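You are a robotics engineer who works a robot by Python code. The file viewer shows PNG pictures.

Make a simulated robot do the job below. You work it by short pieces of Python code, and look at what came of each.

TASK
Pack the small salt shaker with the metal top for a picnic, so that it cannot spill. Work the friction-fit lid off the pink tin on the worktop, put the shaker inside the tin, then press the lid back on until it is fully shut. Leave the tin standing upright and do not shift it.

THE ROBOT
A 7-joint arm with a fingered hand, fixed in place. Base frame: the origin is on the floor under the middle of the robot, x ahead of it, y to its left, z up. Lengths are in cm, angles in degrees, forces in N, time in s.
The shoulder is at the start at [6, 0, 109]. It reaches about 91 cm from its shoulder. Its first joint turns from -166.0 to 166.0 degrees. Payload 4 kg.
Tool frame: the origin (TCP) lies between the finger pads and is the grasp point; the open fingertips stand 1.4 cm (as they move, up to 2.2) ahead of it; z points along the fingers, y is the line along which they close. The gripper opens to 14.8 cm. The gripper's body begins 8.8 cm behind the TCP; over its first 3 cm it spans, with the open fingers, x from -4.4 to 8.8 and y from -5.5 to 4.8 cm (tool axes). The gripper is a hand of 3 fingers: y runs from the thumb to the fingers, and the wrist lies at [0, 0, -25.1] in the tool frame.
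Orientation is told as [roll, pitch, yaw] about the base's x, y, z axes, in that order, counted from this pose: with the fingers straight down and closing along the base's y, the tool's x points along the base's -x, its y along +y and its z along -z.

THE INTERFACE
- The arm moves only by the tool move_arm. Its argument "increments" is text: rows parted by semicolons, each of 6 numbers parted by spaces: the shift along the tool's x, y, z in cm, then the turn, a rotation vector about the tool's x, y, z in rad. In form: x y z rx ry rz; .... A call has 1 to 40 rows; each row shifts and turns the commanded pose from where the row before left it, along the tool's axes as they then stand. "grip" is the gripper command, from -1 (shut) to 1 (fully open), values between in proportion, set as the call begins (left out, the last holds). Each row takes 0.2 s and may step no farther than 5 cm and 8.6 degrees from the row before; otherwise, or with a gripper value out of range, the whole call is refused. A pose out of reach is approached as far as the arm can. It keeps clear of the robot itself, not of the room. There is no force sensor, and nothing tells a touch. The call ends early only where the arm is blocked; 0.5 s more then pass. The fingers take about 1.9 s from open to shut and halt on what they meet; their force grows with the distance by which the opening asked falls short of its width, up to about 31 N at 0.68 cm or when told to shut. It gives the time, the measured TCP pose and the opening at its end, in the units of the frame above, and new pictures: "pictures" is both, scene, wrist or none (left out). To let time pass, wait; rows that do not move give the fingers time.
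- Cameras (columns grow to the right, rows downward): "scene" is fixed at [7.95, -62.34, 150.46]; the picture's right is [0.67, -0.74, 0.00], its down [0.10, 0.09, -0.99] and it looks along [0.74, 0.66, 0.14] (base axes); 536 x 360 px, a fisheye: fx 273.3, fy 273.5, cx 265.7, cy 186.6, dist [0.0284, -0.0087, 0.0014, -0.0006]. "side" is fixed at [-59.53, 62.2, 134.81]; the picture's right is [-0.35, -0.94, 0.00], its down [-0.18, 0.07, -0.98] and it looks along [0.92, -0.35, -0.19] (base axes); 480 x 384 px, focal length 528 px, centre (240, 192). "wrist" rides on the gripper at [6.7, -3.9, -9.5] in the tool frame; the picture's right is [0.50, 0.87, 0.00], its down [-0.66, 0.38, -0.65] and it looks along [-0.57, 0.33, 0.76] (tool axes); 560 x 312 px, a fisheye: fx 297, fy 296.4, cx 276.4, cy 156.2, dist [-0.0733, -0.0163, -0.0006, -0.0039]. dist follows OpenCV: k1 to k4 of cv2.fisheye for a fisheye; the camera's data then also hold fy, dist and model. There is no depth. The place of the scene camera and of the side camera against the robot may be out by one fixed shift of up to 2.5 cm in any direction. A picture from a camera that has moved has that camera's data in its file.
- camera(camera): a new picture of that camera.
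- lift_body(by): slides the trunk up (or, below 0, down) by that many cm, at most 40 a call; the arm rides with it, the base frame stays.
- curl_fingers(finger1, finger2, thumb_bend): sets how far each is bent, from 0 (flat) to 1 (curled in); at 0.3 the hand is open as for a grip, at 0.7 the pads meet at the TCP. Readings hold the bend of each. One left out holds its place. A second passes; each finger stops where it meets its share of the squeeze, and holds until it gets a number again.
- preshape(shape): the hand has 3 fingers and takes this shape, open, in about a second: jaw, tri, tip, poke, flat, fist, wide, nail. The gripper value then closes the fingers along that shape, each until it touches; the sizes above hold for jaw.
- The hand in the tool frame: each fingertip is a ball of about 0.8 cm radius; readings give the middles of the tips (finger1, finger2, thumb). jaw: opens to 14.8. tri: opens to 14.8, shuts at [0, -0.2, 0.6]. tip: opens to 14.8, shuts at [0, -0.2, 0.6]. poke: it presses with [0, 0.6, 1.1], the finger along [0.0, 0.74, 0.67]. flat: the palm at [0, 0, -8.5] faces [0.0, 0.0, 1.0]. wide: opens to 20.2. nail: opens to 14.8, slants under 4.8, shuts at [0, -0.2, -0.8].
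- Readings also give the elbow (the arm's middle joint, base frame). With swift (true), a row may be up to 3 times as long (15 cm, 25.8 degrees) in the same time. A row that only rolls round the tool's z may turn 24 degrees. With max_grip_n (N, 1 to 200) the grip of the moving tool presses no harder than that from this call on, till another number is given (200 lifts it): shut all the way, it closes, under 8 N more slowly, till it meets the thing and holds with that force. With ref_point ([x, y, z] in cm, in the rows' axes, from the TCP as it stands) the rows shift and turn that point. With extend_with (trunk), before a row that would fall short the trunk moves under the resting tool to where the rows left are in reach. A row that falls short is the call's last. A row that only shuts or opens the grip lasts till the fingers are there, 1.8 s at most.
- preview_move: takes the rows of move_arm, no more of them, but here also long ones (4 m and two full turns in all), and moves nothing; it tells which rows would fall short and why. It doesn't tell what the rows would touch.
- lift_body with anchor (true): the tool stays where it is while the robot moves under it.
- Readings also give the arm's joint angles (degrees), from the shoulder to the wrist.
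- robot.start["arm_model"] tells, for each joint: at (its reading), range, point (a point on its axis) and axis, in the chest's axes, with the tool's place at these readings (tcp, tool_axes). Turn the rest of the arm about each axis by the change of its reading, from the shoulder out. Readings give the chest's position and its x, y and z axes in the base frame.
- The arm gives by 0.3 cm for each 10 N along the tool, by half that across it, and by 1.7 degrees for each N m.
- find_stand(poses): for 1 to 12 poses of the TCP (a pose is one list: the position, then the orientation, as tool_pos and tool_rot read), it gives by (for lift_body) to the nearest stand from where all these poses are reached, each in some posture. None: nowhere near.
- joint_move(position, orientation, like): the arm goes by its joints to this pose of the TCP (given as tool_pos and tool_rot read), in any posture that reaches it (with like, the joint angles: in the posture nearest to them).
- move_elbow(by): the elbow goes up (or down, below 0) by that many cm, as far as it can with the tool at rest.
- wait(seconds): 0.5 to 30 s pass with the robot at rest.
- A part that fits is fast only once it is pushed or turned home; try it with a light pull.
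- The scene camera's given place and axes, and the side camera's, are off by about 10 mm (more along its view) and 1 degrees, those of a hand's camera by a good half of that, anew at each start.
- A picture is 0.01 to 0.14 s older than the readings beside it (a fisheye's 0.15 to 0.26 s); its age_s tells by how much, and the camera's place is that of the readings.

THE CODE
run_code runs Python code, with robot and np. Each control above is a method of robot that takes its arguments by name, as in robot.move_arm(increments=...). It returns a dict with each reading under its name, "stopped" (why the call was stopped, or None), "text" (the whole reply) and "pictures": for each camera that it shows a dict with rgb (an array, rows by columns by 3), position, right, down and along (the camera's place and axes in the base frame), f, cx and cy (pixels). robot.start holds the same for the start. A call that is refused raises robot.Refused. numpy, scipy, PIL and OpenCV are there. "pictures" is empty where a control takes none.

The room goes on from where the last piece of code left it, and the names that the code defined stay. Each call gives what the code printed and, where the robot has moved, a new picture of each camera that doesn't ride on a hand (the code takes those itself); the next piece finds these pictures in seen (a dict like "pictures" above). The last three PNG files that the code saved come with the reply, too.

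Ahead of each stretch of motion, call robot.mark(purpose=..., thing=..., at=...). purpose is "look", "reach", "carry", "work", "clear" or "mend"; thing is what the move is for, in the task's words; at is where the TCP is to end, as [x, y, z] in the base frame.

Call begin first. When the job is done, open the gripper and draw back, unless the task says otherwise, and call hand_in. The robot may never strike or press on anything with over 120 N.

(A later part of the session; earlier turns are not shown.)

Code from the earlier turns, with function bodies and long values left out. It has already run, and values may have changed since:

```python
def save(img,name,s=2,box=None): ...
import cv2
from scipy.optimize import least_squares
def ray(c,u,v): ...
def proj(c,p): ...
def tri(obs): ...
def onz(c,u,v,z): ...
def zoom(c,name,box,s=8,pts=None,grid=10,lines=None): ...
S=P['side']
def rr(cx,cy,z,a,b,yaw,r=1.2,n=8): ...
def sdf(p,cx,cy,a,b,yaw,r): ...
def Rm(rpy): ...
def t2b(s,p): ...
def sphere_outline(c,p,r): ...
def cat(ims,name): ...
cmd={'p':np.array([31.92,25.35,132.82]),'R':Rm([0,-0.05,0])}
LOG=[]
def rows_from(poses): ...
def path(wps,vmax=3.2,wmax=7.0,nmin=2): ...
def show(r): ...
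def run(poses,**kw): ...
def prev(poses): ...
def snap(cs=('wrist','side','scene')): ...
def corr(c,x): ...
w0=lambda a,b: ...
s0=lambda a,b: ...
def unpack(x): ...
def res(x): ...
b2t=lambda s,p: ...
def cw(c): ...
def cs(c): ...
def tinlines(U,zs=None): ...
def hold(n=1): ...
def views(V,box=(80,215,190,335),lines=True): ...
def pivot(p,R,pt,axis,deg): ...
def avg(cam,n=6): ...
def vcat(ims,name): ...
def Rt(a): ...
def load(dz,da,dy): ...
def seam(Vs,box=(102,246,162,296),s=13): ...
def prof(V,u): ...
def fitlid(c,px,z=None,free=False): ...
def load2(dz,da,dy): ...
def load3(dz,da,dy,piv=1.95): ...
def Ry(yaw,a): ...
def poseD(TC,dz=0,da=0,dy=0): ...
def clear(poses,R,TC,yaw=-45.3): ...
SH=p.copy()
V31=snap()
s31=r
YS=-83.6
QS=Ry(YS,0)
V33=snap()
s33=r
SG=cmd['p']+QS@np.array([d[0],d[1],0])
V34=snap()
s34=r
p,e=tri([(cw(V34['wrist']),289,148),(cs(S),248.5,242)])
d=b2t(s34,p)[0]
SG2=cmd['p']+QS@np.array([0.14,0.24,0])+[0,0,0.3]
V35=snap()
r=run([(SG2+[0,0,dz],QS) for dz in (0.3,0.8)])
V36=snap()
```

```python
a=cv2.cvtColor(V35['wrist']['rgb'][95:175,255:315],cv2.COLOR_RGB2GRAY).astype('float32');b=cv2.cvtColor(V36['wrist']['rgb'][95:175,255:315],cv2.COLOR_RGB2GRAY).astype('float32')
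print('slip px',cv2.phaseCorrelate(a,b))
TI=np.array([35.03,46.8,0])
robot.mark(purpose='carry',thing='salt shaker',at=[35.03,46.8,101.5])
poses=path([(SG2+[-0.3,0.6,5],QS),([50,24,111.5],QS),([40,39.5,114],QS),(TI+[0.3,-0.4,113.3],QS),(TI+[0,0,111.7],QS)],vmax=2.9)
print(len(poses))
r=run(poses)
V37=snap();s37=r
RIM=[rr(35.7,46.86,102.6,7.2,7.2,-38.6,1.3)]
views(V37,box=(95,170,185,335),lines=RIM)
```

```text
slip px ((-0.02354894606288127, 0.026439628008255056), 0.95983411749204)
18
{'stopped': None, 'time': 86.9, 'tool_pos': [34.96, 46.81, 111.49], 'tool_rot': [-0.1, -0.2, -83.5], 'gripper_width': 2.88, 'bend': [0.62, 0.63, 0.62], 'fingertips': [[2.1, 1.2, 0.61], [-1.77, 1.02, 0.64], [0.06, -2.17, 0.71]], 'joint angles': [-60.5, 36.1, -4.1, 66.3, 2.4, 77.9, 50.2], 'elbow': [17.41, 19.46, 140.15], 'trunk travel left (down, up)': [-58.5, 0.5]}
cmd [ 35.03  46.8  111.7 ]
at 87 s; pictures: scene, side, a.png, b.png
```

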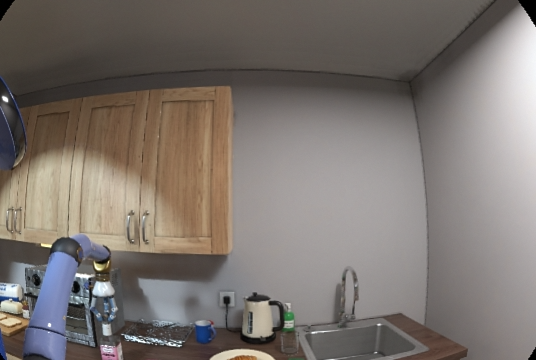

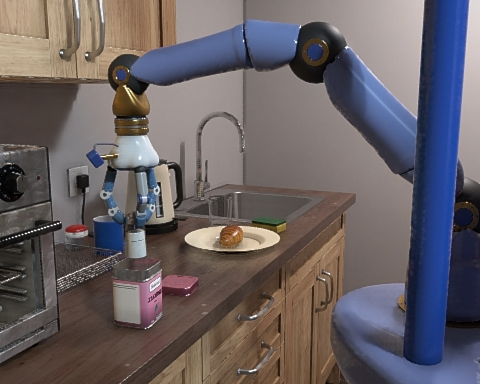

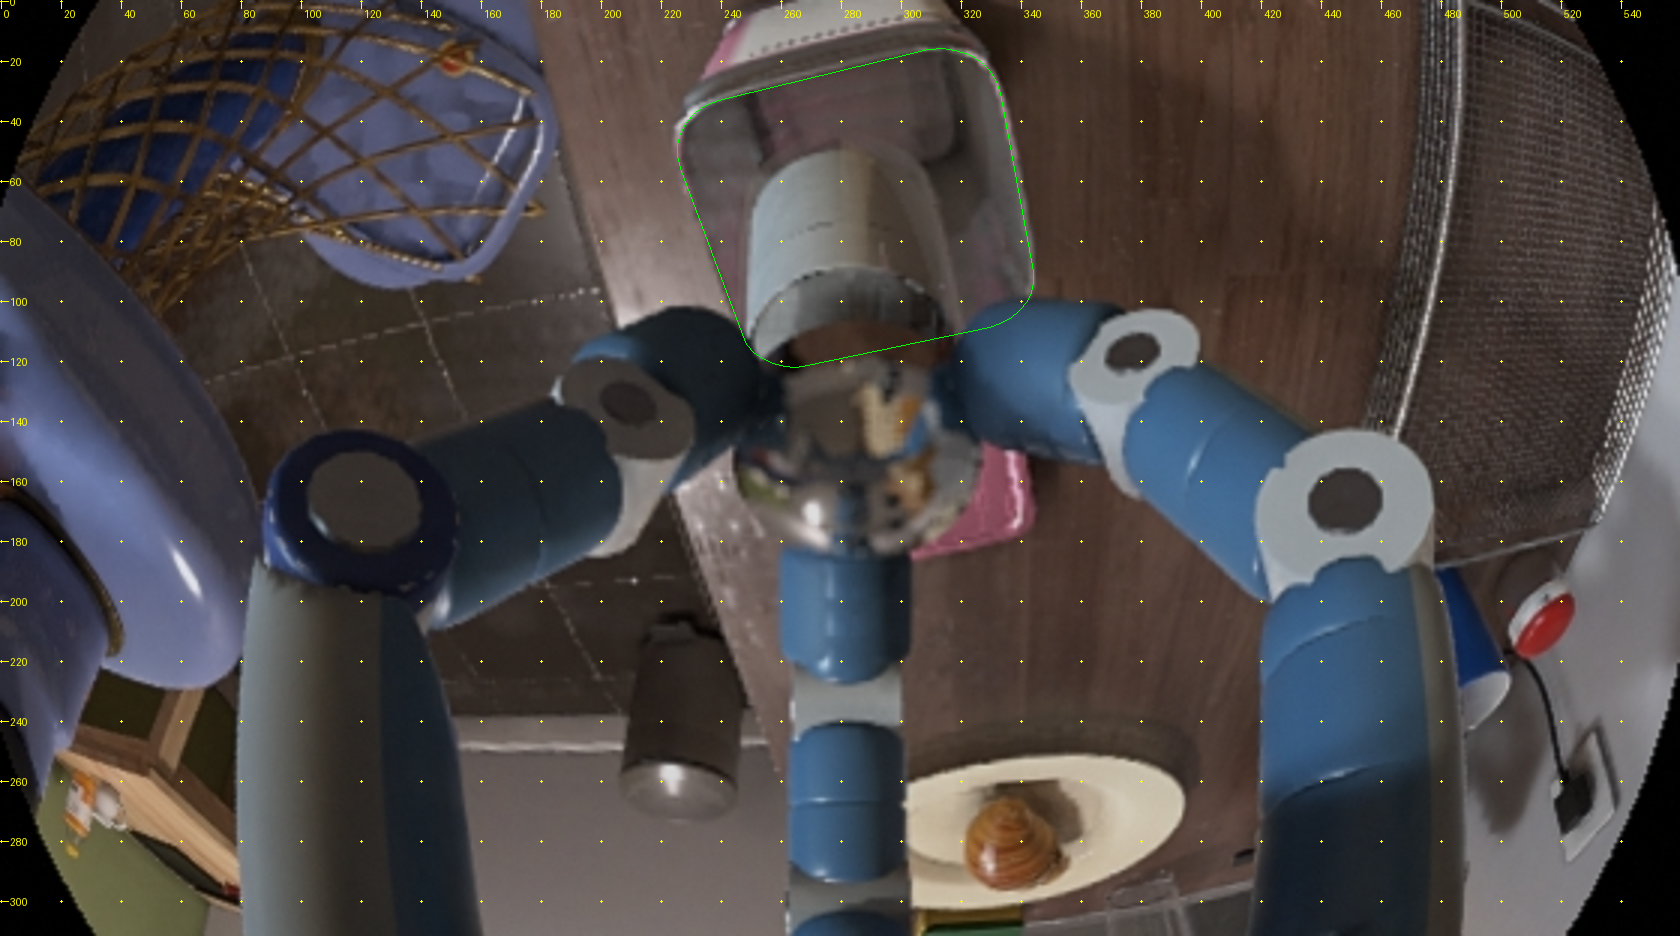

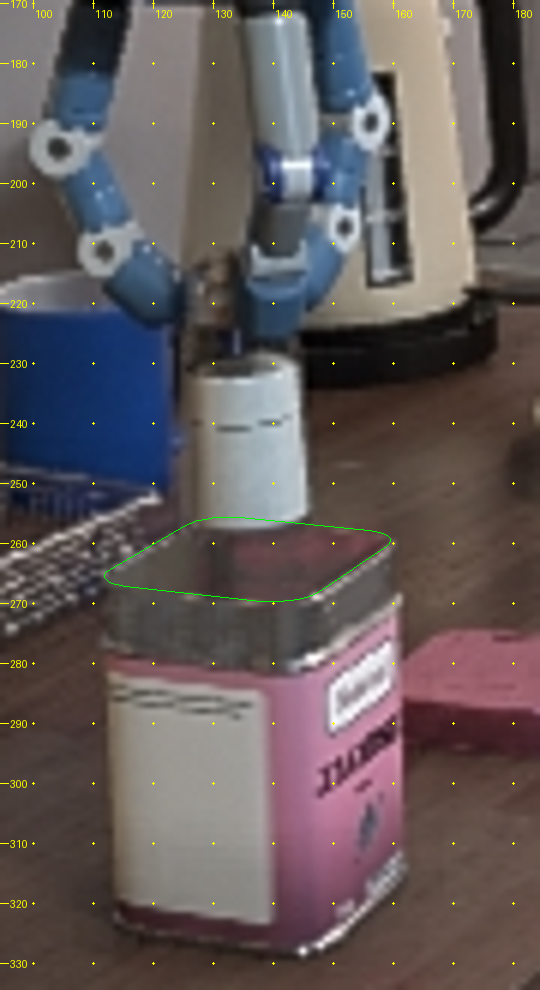

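```python
Wc,Sc=cw(V37['wrist']),cs(V37['side'])
lat=np.array([0.5,-0.866,0])
for n,a,b in (('f1 DIP',(377,117),(111.7,211.3)),('f1 PIP',(448,166.5),(104,194))):
    p,e=tri([(Wc,*a),(Sc,*b)]);q=b2t(s37,p)[0];print(n,q,e,'R',q@[.866,.5,0],'lat',q@lat)
for n,a in (('th DIP',(209.7,134.3)),('th PIP',(121.5,166.5))):
    o,d=ray(Wc,*a);o=b2t(s37,o)[0];d=d@Rm(s37['tool_rot']);print(n,o+d*(0.77-o[0])/d[0])
o,d=ray(Wc,377,117);o=b2t(s37,o)[0];d=d@Rm(s37['tool_rot']);print('f1 DIP by plane',(lambda q:(q,q@[.866,.5,0]))(o+d*(0.77-o@lat)/(d@lat)))
zoom(Sc,'a.png',(92,178,168,240),16,grid=5)
```

```text
f1 DIP [ 3.88  1.64 -1.25] [np.float64(0.04), np.float64(0.04)] R 4.174510467779086 lat 0.5194095440353599
f1 PIP [ 4.92  2.46 -4.42] [np.float64(0.03), np.float64(0.03)] R 5.486698210325352 lat 0.3313244124385179
th DIP [ 0.77 -3.16 -1.94]
th PIP [ 0.77 -5.23 -4.66]
f1 DIP by plane (array([ 3.95,  1.39, -1.6 ]), np.float64(4.1196276612185425))
at 87 s; pictures: a.png
```

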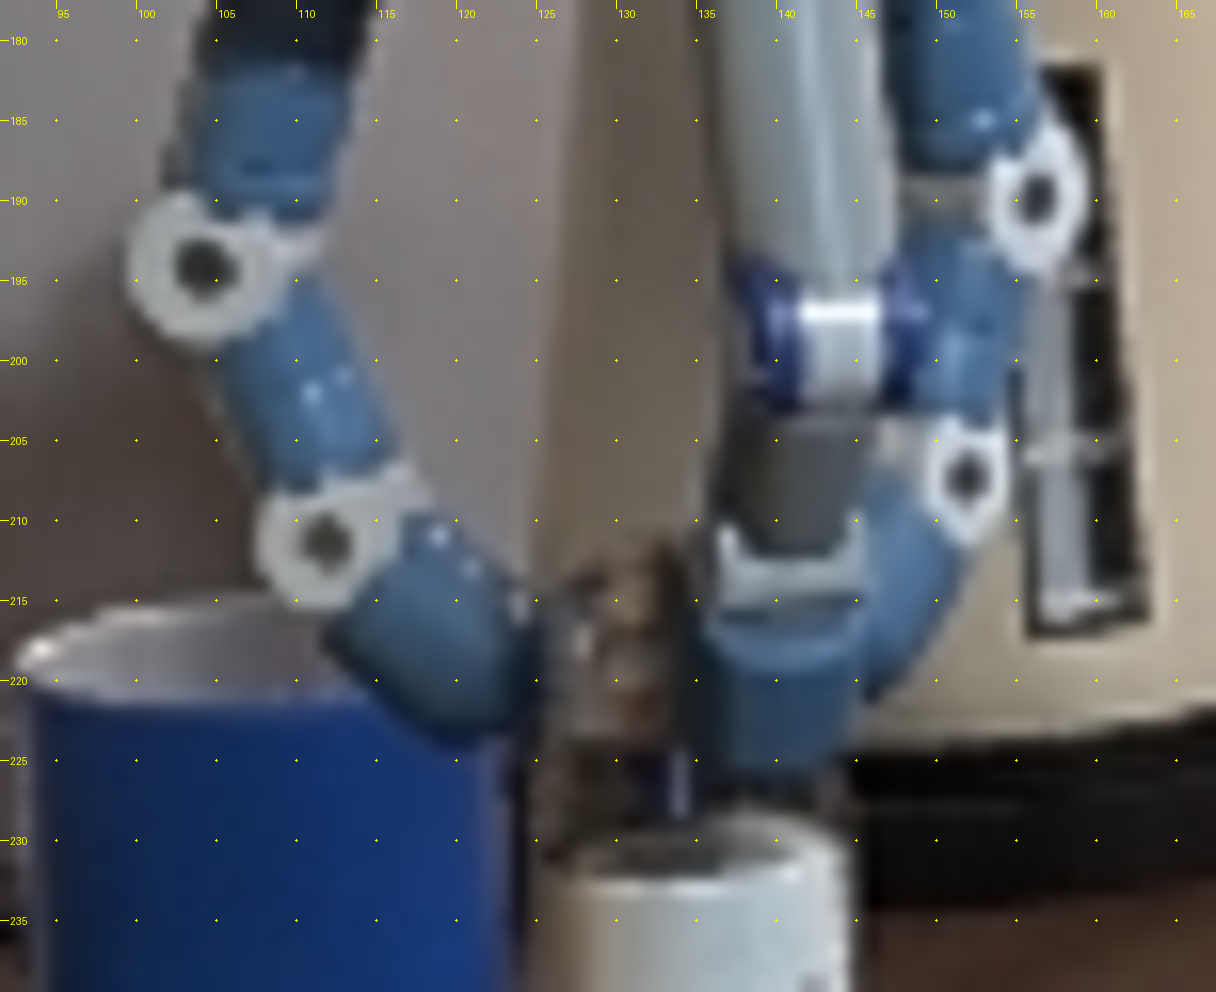

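```python
YI=-28.6;QI=Ry(YI,0)
TCI=np.array([35.62,46.86,0])
def poseI(z,o=(1.52,-0.36)): return (TCI-QI@np.array([o[0],o[1],0])+[0,0,z],QI)
robot.mark(purpose='carry',thing='salt shaker',at=list(poseI(100.4)[0]))
poses=path([poseI(104.1,(1.0,-0.3))],vmax=1.6,wmax=7)
r=run(poses,max_grip_n=12)
V38=snap();s38=r
views(V38,box=(95,205,185,335),lines=RIM)
```

```text
{'stopped': None, 'time': 89.3, 'tool_pos': [36.52, 46.46, 104.13], 'tool_rot': [-0.1, -0.2, -28.8], 'gripper_width': 2.96, 'bend': [0.62, 0.63, 0.62], 'fingertips': [[2.01, 1.09, 0.52], [-1.77, 1.02, 0.64], [-0.11, -2.23, 0.51]], 'joint angles': [-52.3, 40.3, 7.3, 72.7, -5.3, 67.3, -1.3], 'elbow': [20.63, 19.87, 138.37], 'trunk travel left (down, up)': [-58.5, 0.5]}
cmd [ 36.64  46.64 104.1 ]
at 89 s; pictures: scene, side, a.png, b.png
```

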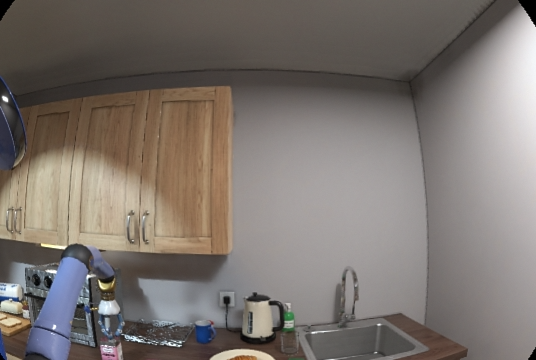

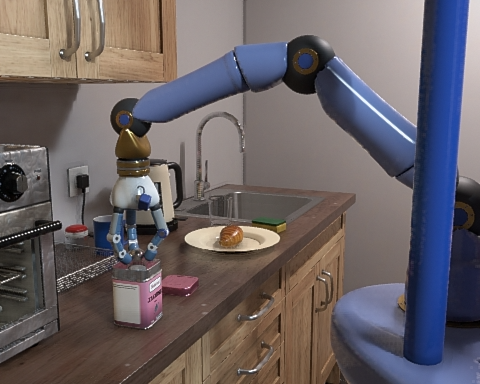

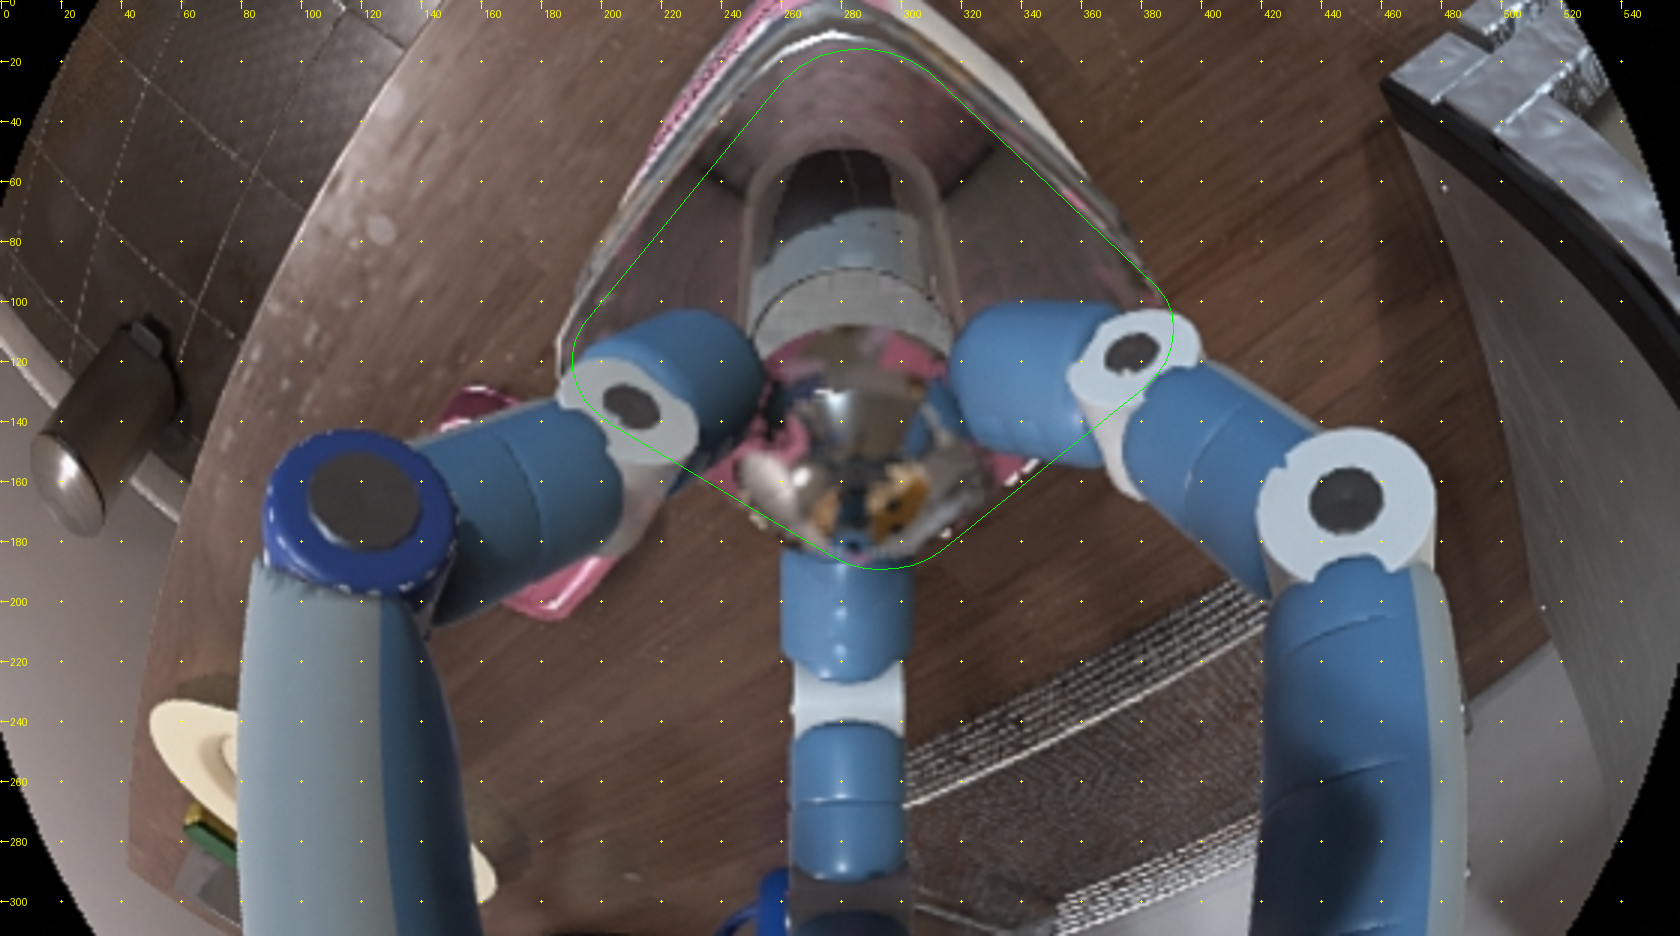

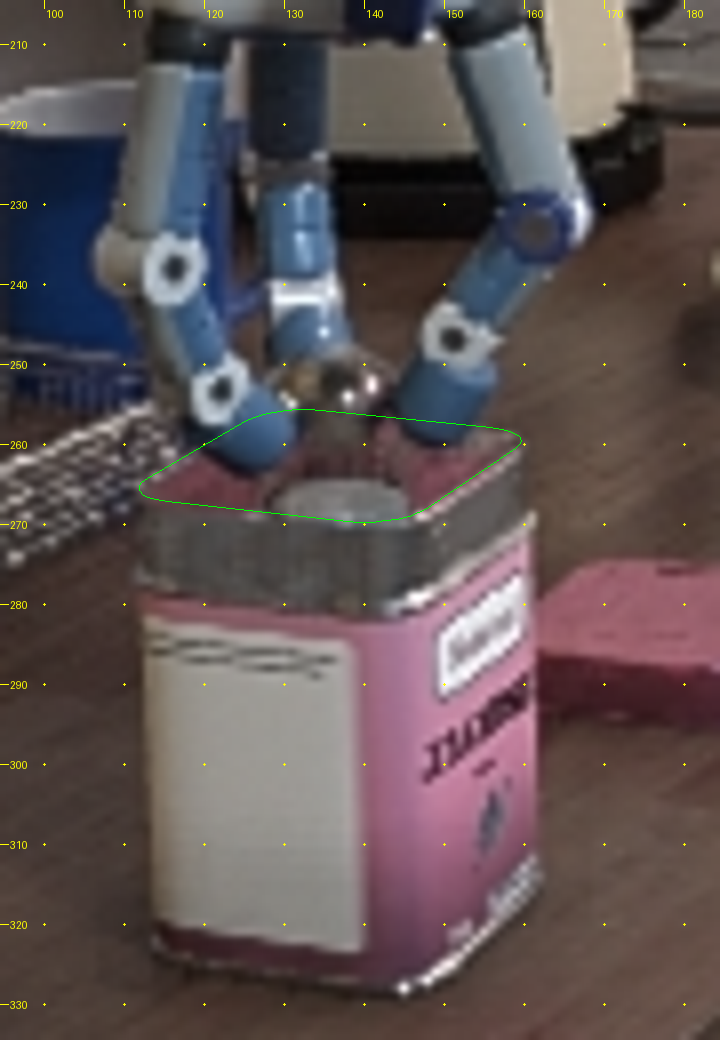

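```python
r=robot.curl_fingers(finger2=0.40);LOG.append(r);show(r)
V39=snap();s39=r
views(V39,box=(95,205,185,335),lines=RIM)
zoom(V39['wrist'],'c.png',(170,0,410,200),6)
```

```text
{'stopped': None, 'time': 90.6, 'tool_pos': [36.5, 46.5, 104.16], 'tool_rot': [0.0, -0.2, -28.8], 'gripper_width': 0.0, 'bend': [0.73, 0.48, 0.65], 'fingertips': [[0.59, 0.3, -0.24], [-4.21, 2.47, 0.9], [0.0, -0.98, 0.07]], 'joint angles': [-52.4, 40.3, 7.3, 72.6, -5.3, 67.3, -1.2], 'elbow': [20.63, 19.87, 138.37], 'trunk travel left (down, up)': [-58.5, 0.5]}
at 91 s; pictures: scene, side, a.png, b.png, c.png
```

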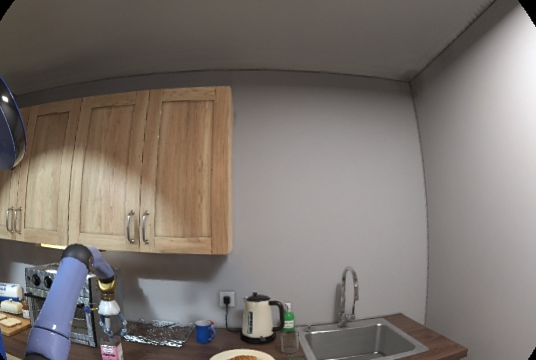

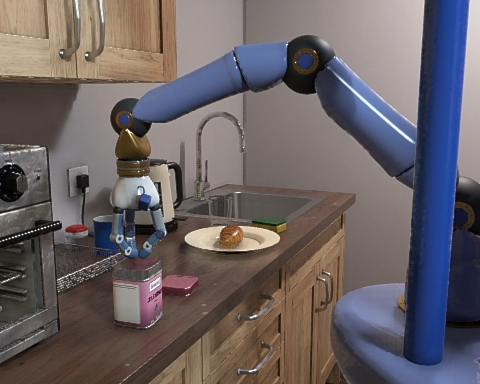

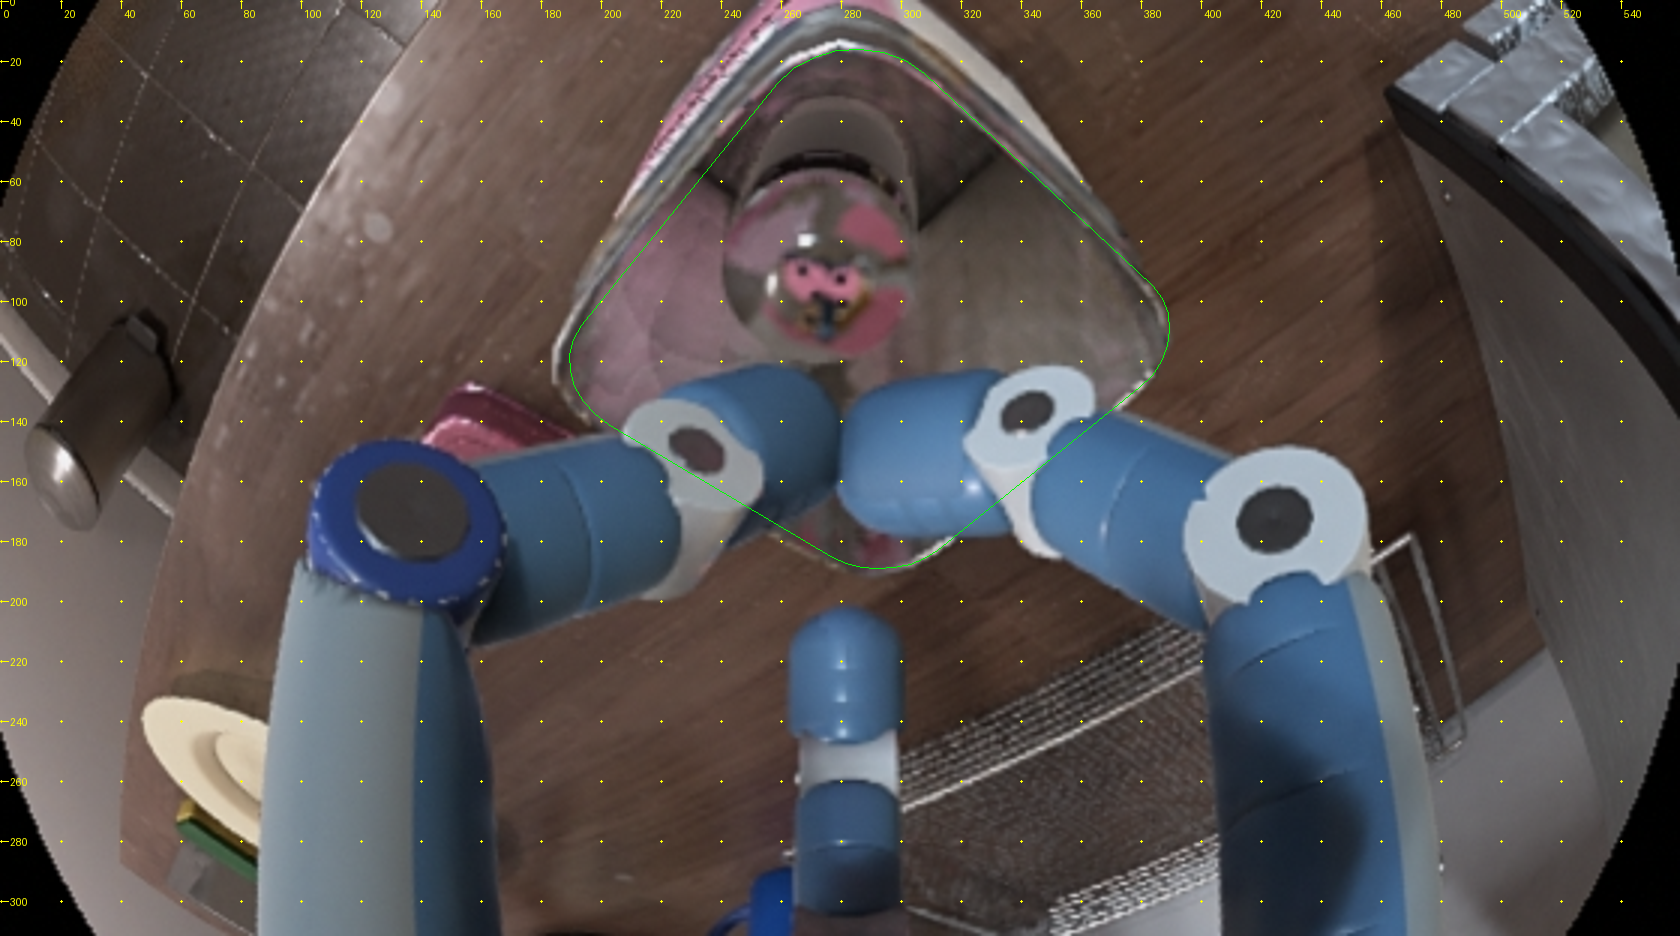

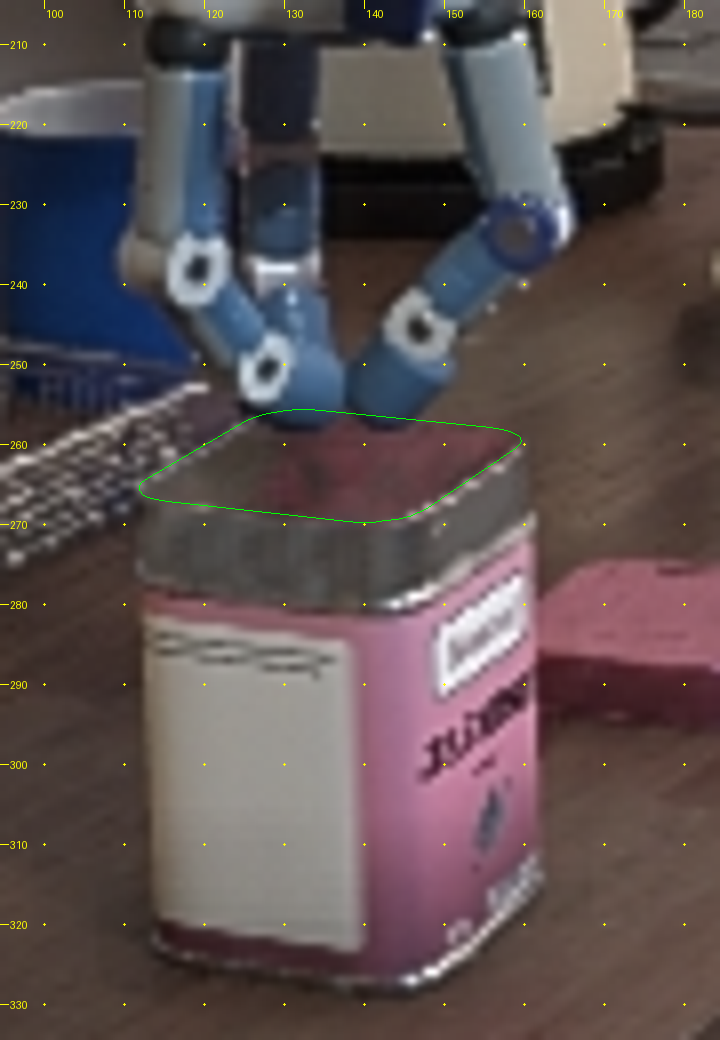

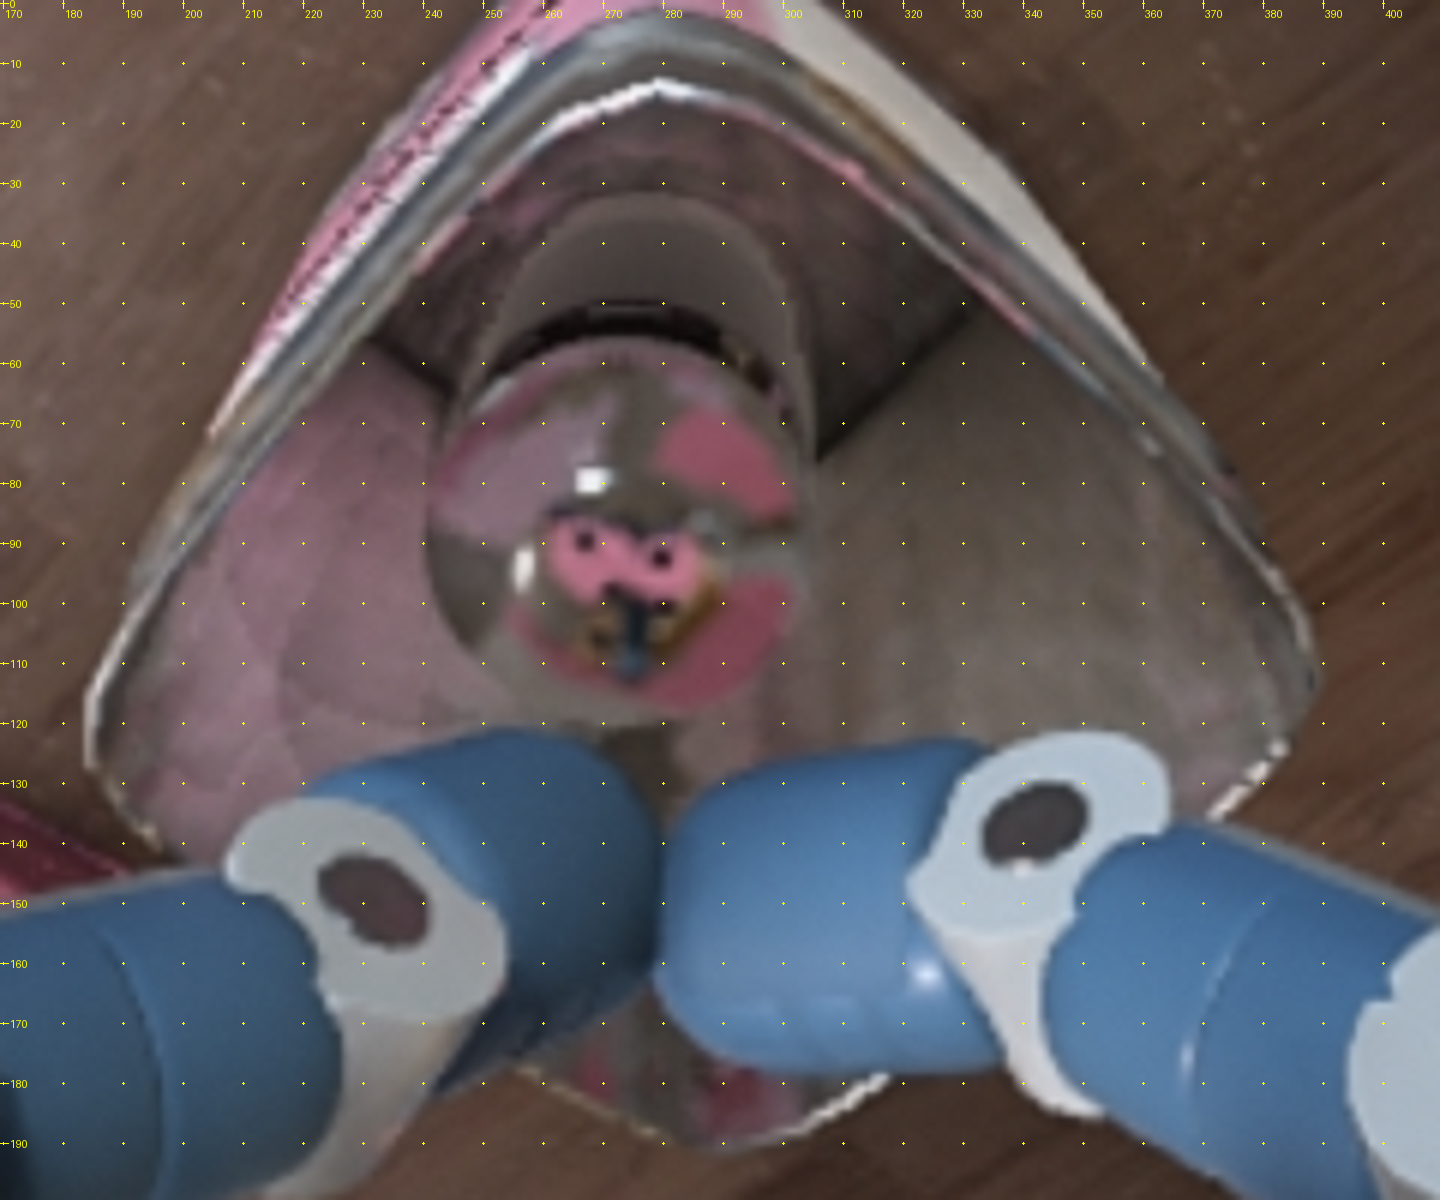

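```python
V40=snap()
zoom(V40['wrist'],'a.png',(170,0,410,200),6)
zoom(cs(V40['side']),'b.png',(100,245,205,335),12,lines=RIM)
print(np.abs(V40['wrist']['rgb'].astype(float)-V39['wrist']['rgb']).mean())
Wc=cw(V40['wrist'])
print('cap',onz(Wc,272.5,88,98.5))
def fitrim(c,px,a=7.25,z=None):
    def f(x):
        q=np.array([onz(c,u,v,z if z else x[3]) for u,v in px]);return sdf(q,x[0],x[1],a,a,x[2],1.3)
    s=least_squares(f,[35.7,46.8,-38.6]+([] if z else [102.7]),loss='soft_l1',f_scale=0.05);print(s.x,np.abs(s.fun).max().round(2));return s.x
px=[(279,14),(265,19.5),(250,33),(240,43),(220,67),(200,93),(186,112),(184.5,125),(195,138),(257,178),(275,187),(290,190.5),(305,186),(316,179.5),(373,134),(383,124),(389,112),(385,100),(362,74),(340,53),(320,36),(298,20)]
fitrim(Wc,px);fitrim(Wc,px,z=102.7)
```

```text
1.49375
cap [36.38 46.09 98.5 ]
[ 35.67  46.71 -39.35 102.7 ] 0.07
[ 35.67  46.71 -39.35] 0.07
at 91 s; pictures: a.png, b.png
```

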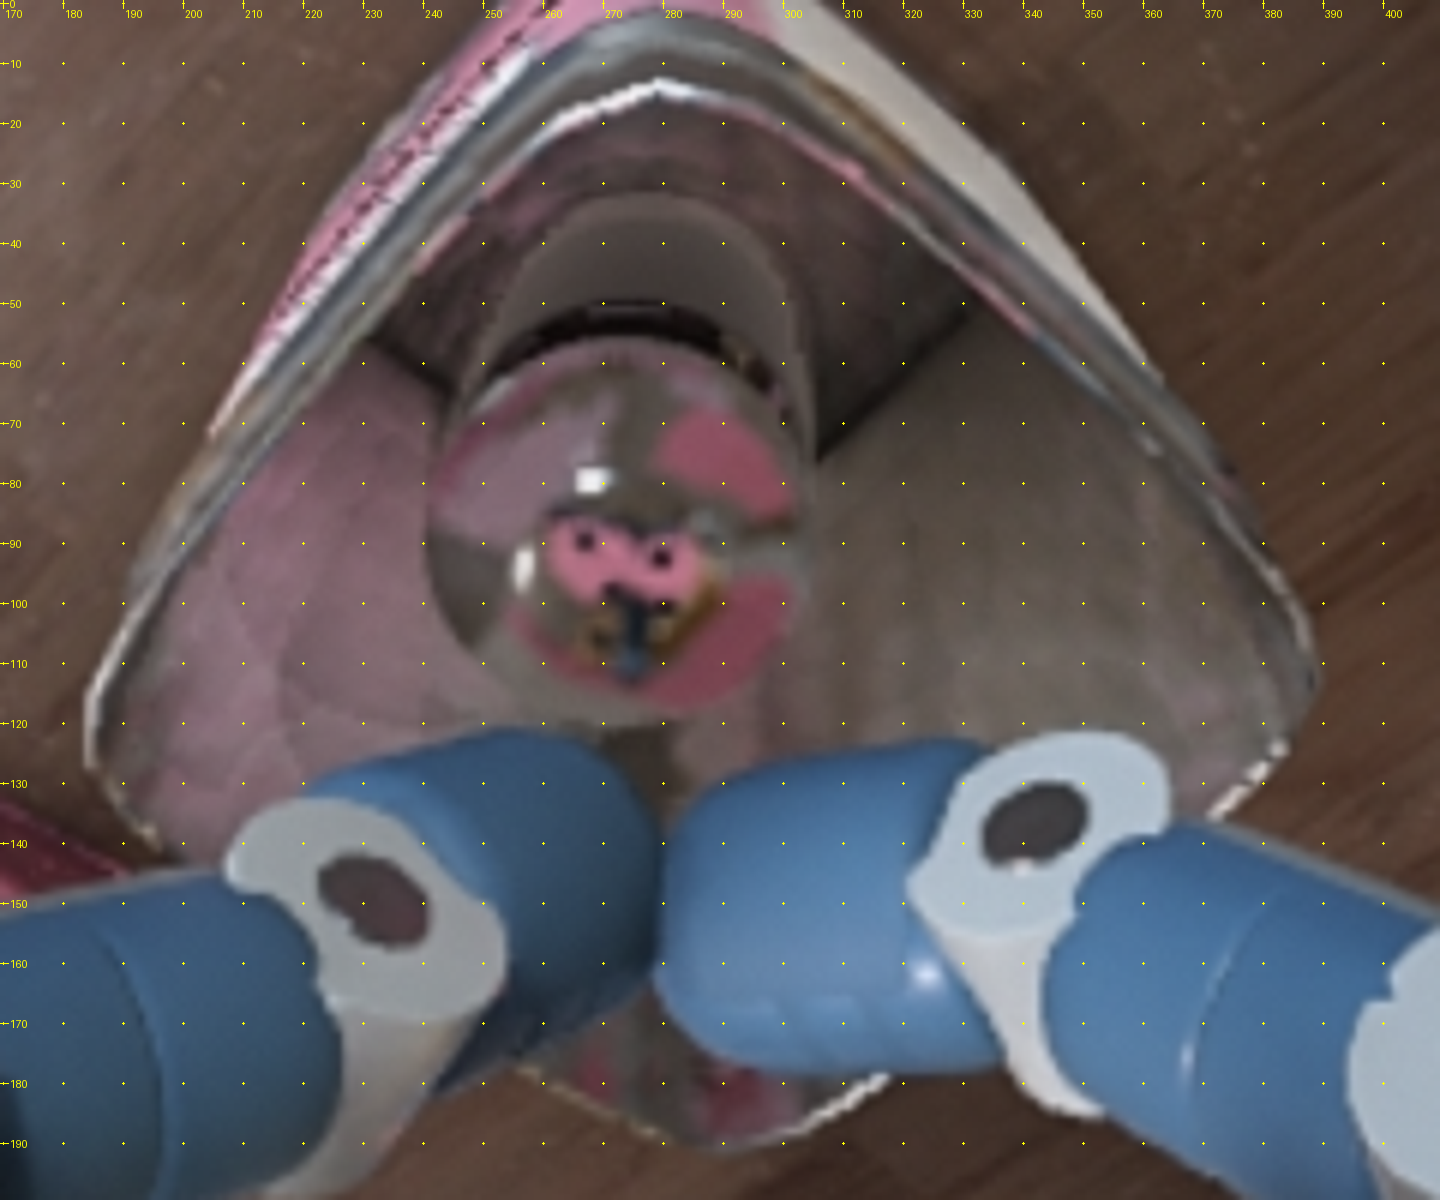

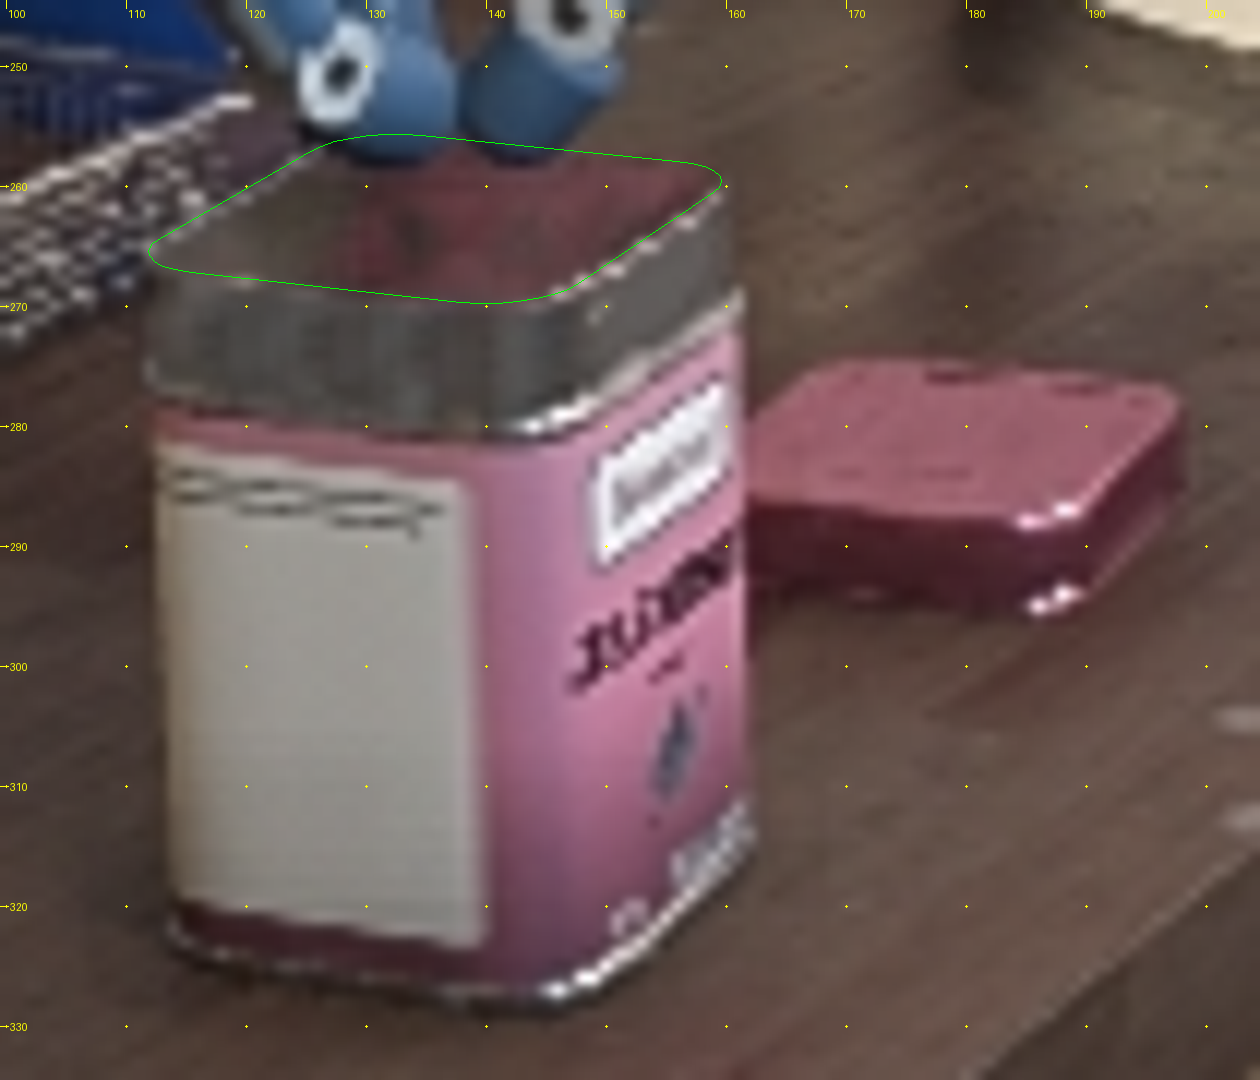

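```python
px=[(198,85),(201,100),(218,135),(238,168),(248,176.5),(262,178.5),(300,170),(345,158),(360,151),(366.5,138),(365,115),(358,80),(350,52),(340,38),(322,33.5),(290,40),(250,53),(215,67),(203,74)]
xl=fitlid(cw(V31['wrist']),px,free=True)
YK=xl[2];QK=Ry(YK,0);eyk=QK[:,1]
GK=np.array([xl[0]-0.14,xl[1]+0.02,92.68])+0.52*eyk;print(GK)
robot.mark(purpose='reach',thing='lid of the pink tin',at=list(GK))
p0=cmd['p'].copy()
poses=path([(p0+[0.6,-0.5,2.0],QI),(p0+[6,-5,3.0],Ry(-32,0)),(GK+[-0.5,0.5,10.5],QK),(GK+[0,0,3.6],QK)],vmax=3)
print(np.c_[np.array([p for p,q in poses]),clear(poses,6.4,[35.6,46.75],-39.3)[:,:3].min(1)])
r=run(poses,grip=0.48)
V41=snap();s41=r
views(V41,box=(145,215,225,315),lines=[rr(xl[0],xl[1],xl[3],7.55,7.55,xl[2],1.43)])
```

```text
[ 49.01  35.58 -35.2   93.41] 0.07
[49.17 36.02 92.68]
[[ 36.87  46.45 105.28   0.11]
 [ 37.7   45.77 106.35  -0.95]
 [ 39.72  44.09 106.86  -1.93]
 [ 42.05  42.14 107.09  -1.82]
 [ 44.18  40.35 106.83   0.13]
 [ 46.46  38.42 105.73   3.13]
 [ 48.21  36.93 104.15   5.46]
 [ 48.81  36.39 102.37   6.29]
 [ 49.06  36.14  99.88   6.64]
 [ 49.16  36.04  97.54   6.78]
 [ 49.17  36.02  96.28   6.79]]
{'stopped': None, 'time': 93.3, 'tool_pos': [49.33, 36.07, 96.33], 'tool_rot': [-0.2, 0.1, -35.2], 'gripper_width': 10.94, 'bend': [0.41, 0.41, 0.41], 'fingertips': [[5.38, 3.17, 0.57], [-5.39, 3.1, 0.47], [-0.04, -6.24, 0.65]], 'joint angles': [-36.9, 46.8, 4.8, 75.2, -4.0, 58.2, -12.5], 'elbow': [27.13, 16.63, 135.54], 'trunk travel left (down, up)': [-58.5, 0.5]}
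cmd [49.17 36.02 96.28]
at 93 s; pictures: scene, side, a.png, b.png
```

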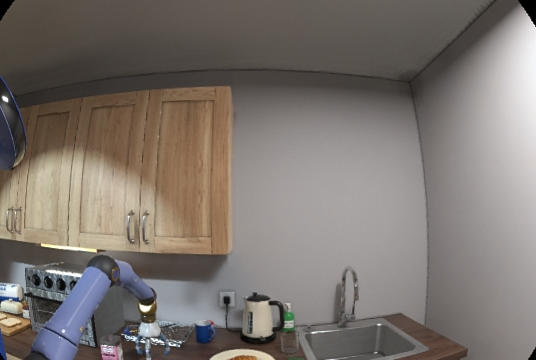

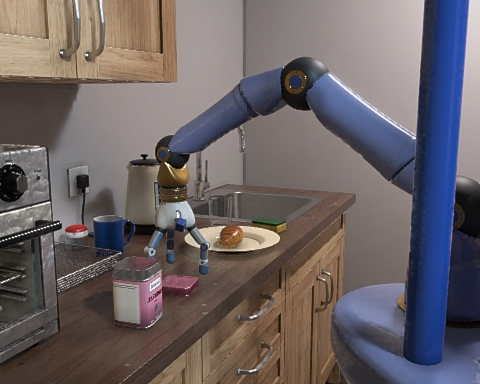

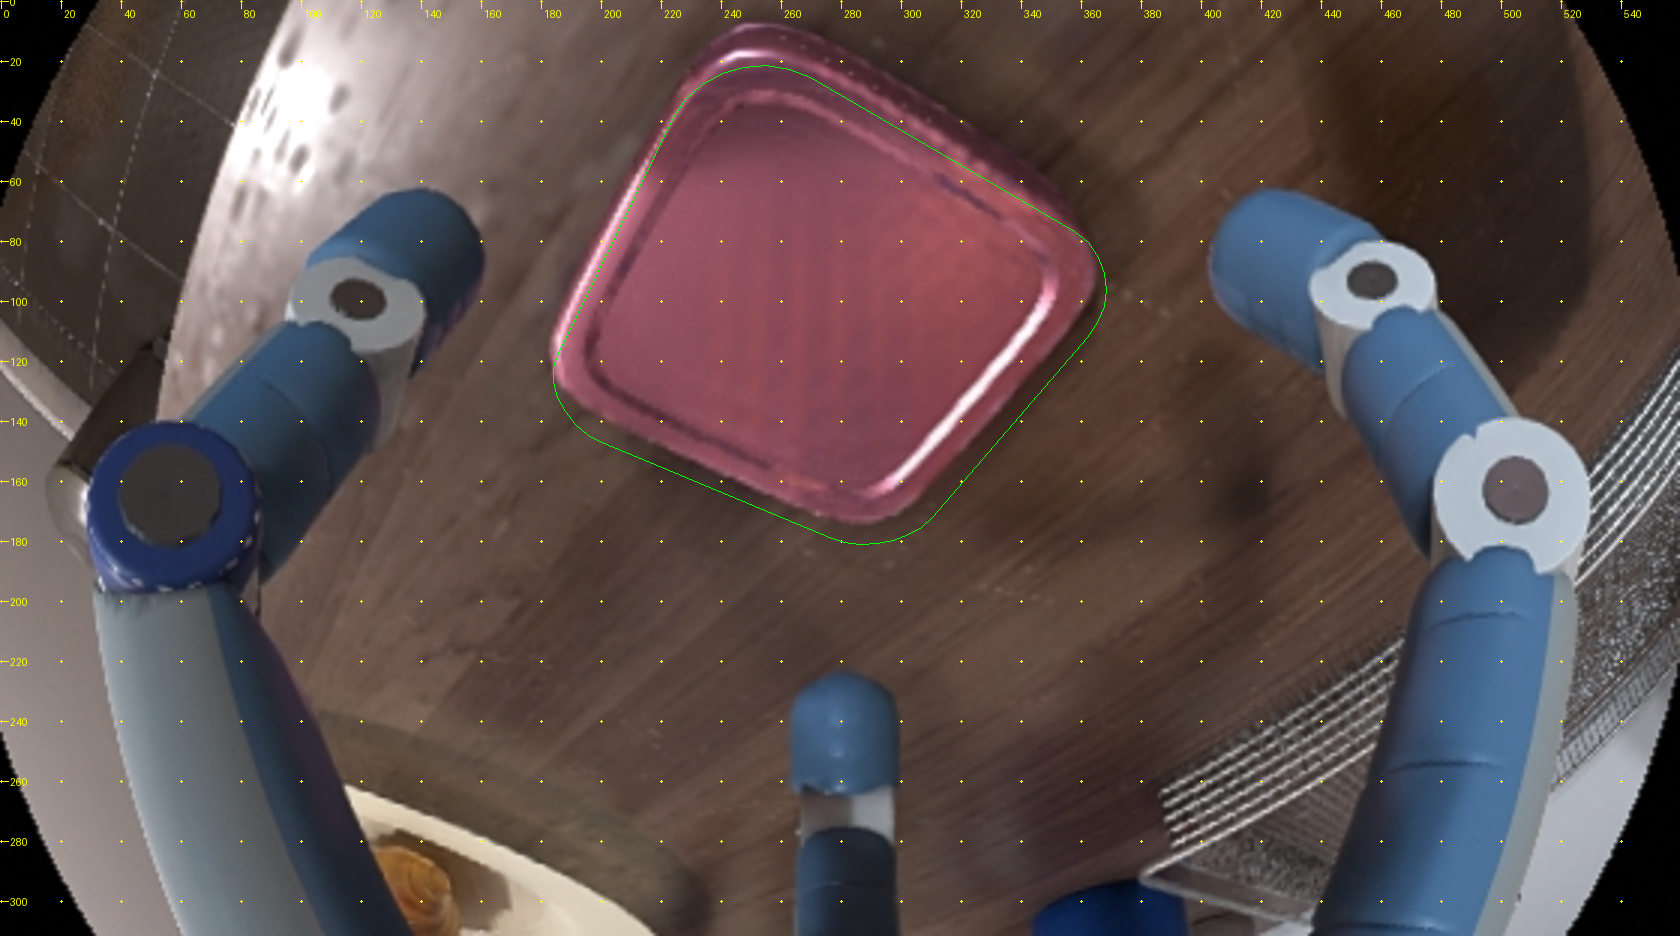

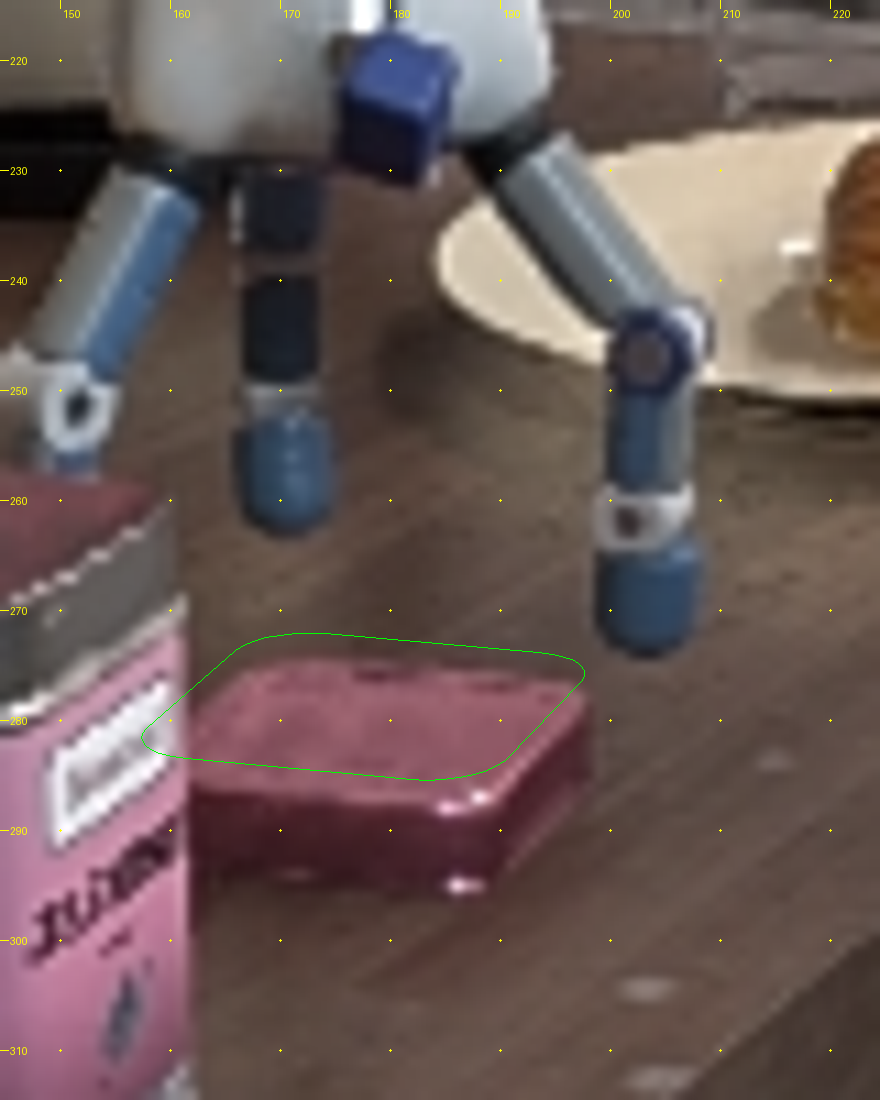

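```python
px31=px
px41=[(183.5,118),(186,129),(195,136),(220,148),(250,161),(275,172),(287,174),(298,170.5),(310,160),(335,131),(357,105),(364.5,93),(362,81),(352,72),(320,50),(290,32),(265,19),(250,16.5),(238,20),(228,31),(210,62),(192,97)]
pxs=[(163,278),(167,275),(172,274.2),(182,275),(194,276.3),(197.7,278),(193,283),(188,287),(183,288),(172,287),(164,286.2)]
def f(x):
    o=[]
    for c,pl,sg in ((cw(V31['wrist']),px31,.05),(cw(V41['wrist']),px41,.05),(cs(V41['side']),pxs,.35)):
        q=np.array([onz(c,u,v,x[2]) for u,v in pl]);o+=list(sdf(q,x[0],x[1],x[3],x[3],x[4],x[5])/sg)
    return np.array(o)
s=least_squares(f,[49,35.5,93,7.6,-35,1.4],loss='soft_l1');print(s.x,s.fun)
XL=s.x
for V,ss,pl in ((V31,s31,px31),(V41,s41,px41)):
    c=cw(V['wrist']);q=np.array([onz(c,u,v,XL[2]) for u,v in pl])
    z=least_squares(lambda x:sdf(q,x[0],x[1],x[3],x[3],x[2],1.43),[49,35.5,-35,7.6]);print(z.x,b2t(ss,[z.x[0],z.x[1],XL[2]]))
```

```text
[ 48.99  35.45  92.9    7.54 -36.62   1.26] [-0.31  2.6   3.55  1.79  6.06  8.    8.33  6.53  7.36  5.14  5.68  4.52  2.19  0.06 -1.95 -1.12 -2.41 -4.71 -2.82 -0.94 -0.67 -2.33 -1.68 -2.28 -2.41 -2.66
 -2.83 -1.29 -2.06 -2.66 -0.12  0.54  0.69  1.58  1.54  0.85  0.52  0.26 -0.94 -0.45 -0.44  0.71  0.54 -0.28 -0.34 -0.58 -0.6  -0.39 -0.44  0.49  0.71  0.76]
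[ 49.23  35.34 -35.21   7.83] [[-0.17  0.6   3.64]]
[ 48.9   35.47 -36.55   7.51] [[-0.   -0.73  3.43]]
at 93 s; pictures: none, as the robot has not moved
```

```python
YK=-35.9;QK=Ry(YK,0)
GK=GK+[0,-0.05,0]
r=run([(GK+[0,0,dz],QK) for dz in (2.6,1.2,0.35,0)],grip=0.36)
r=run(hold(5),grip=-1,max_grip_n=16)
V42=snap();s42=r
views(V42,box=(145,215,225,315),lines=[rr(49.05,35.42,92.9,7.6,7.6,-36,1.43)])
```

```text
{'stopped': None, 'time': 94.6, 'tool_pos': [49.3, 36.09, 92.51], 'tool_rot': [-0.2, 0.1, -35.7], 'gripper_width': 9.85, 'bend': [0.43, 0.43, 0.44], 'fingertips': [[4.98, 2.87, 0.6], [-5.04, 2.9, 0.58], [0.04, -5.78, 0.58]], 'joint angles': [-37.0, 50.0, 4.6, 76.4, -4.2, 53.8, -11.9], 'elbow': [28.23, 16.92, 133.8], 'trunk travel left (down, up)': [-58.5, 0.5]}
cmd [49.17 35.97 92.68]
{'stopped': None, 'time': 96.3, 'tool_pos': [49.31, 36.08, 92.52], 'tool_rot': [-0.2, 0.1, -35.7], 'gripper_width': 8.25, 'bend': [0.48, 0.47, 0.47], 'fingertips': [[4.32, 2.37, 0.54], [-4.44, 2.43, 0.65], [0.03, -4.96, 0.54]], 'joint angles': [-37.0, 50.0, 4.6, 76.4, -4.2, 53.8, -11.9], 'elbow': [28.23, 16.92, 133.8], 'trunk travel left (down, up)': [-58.5, 0.5]}
cmd [49.17 35.97 92.68]
at 96 s; pictures: scene, side, a.png, b.png
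```

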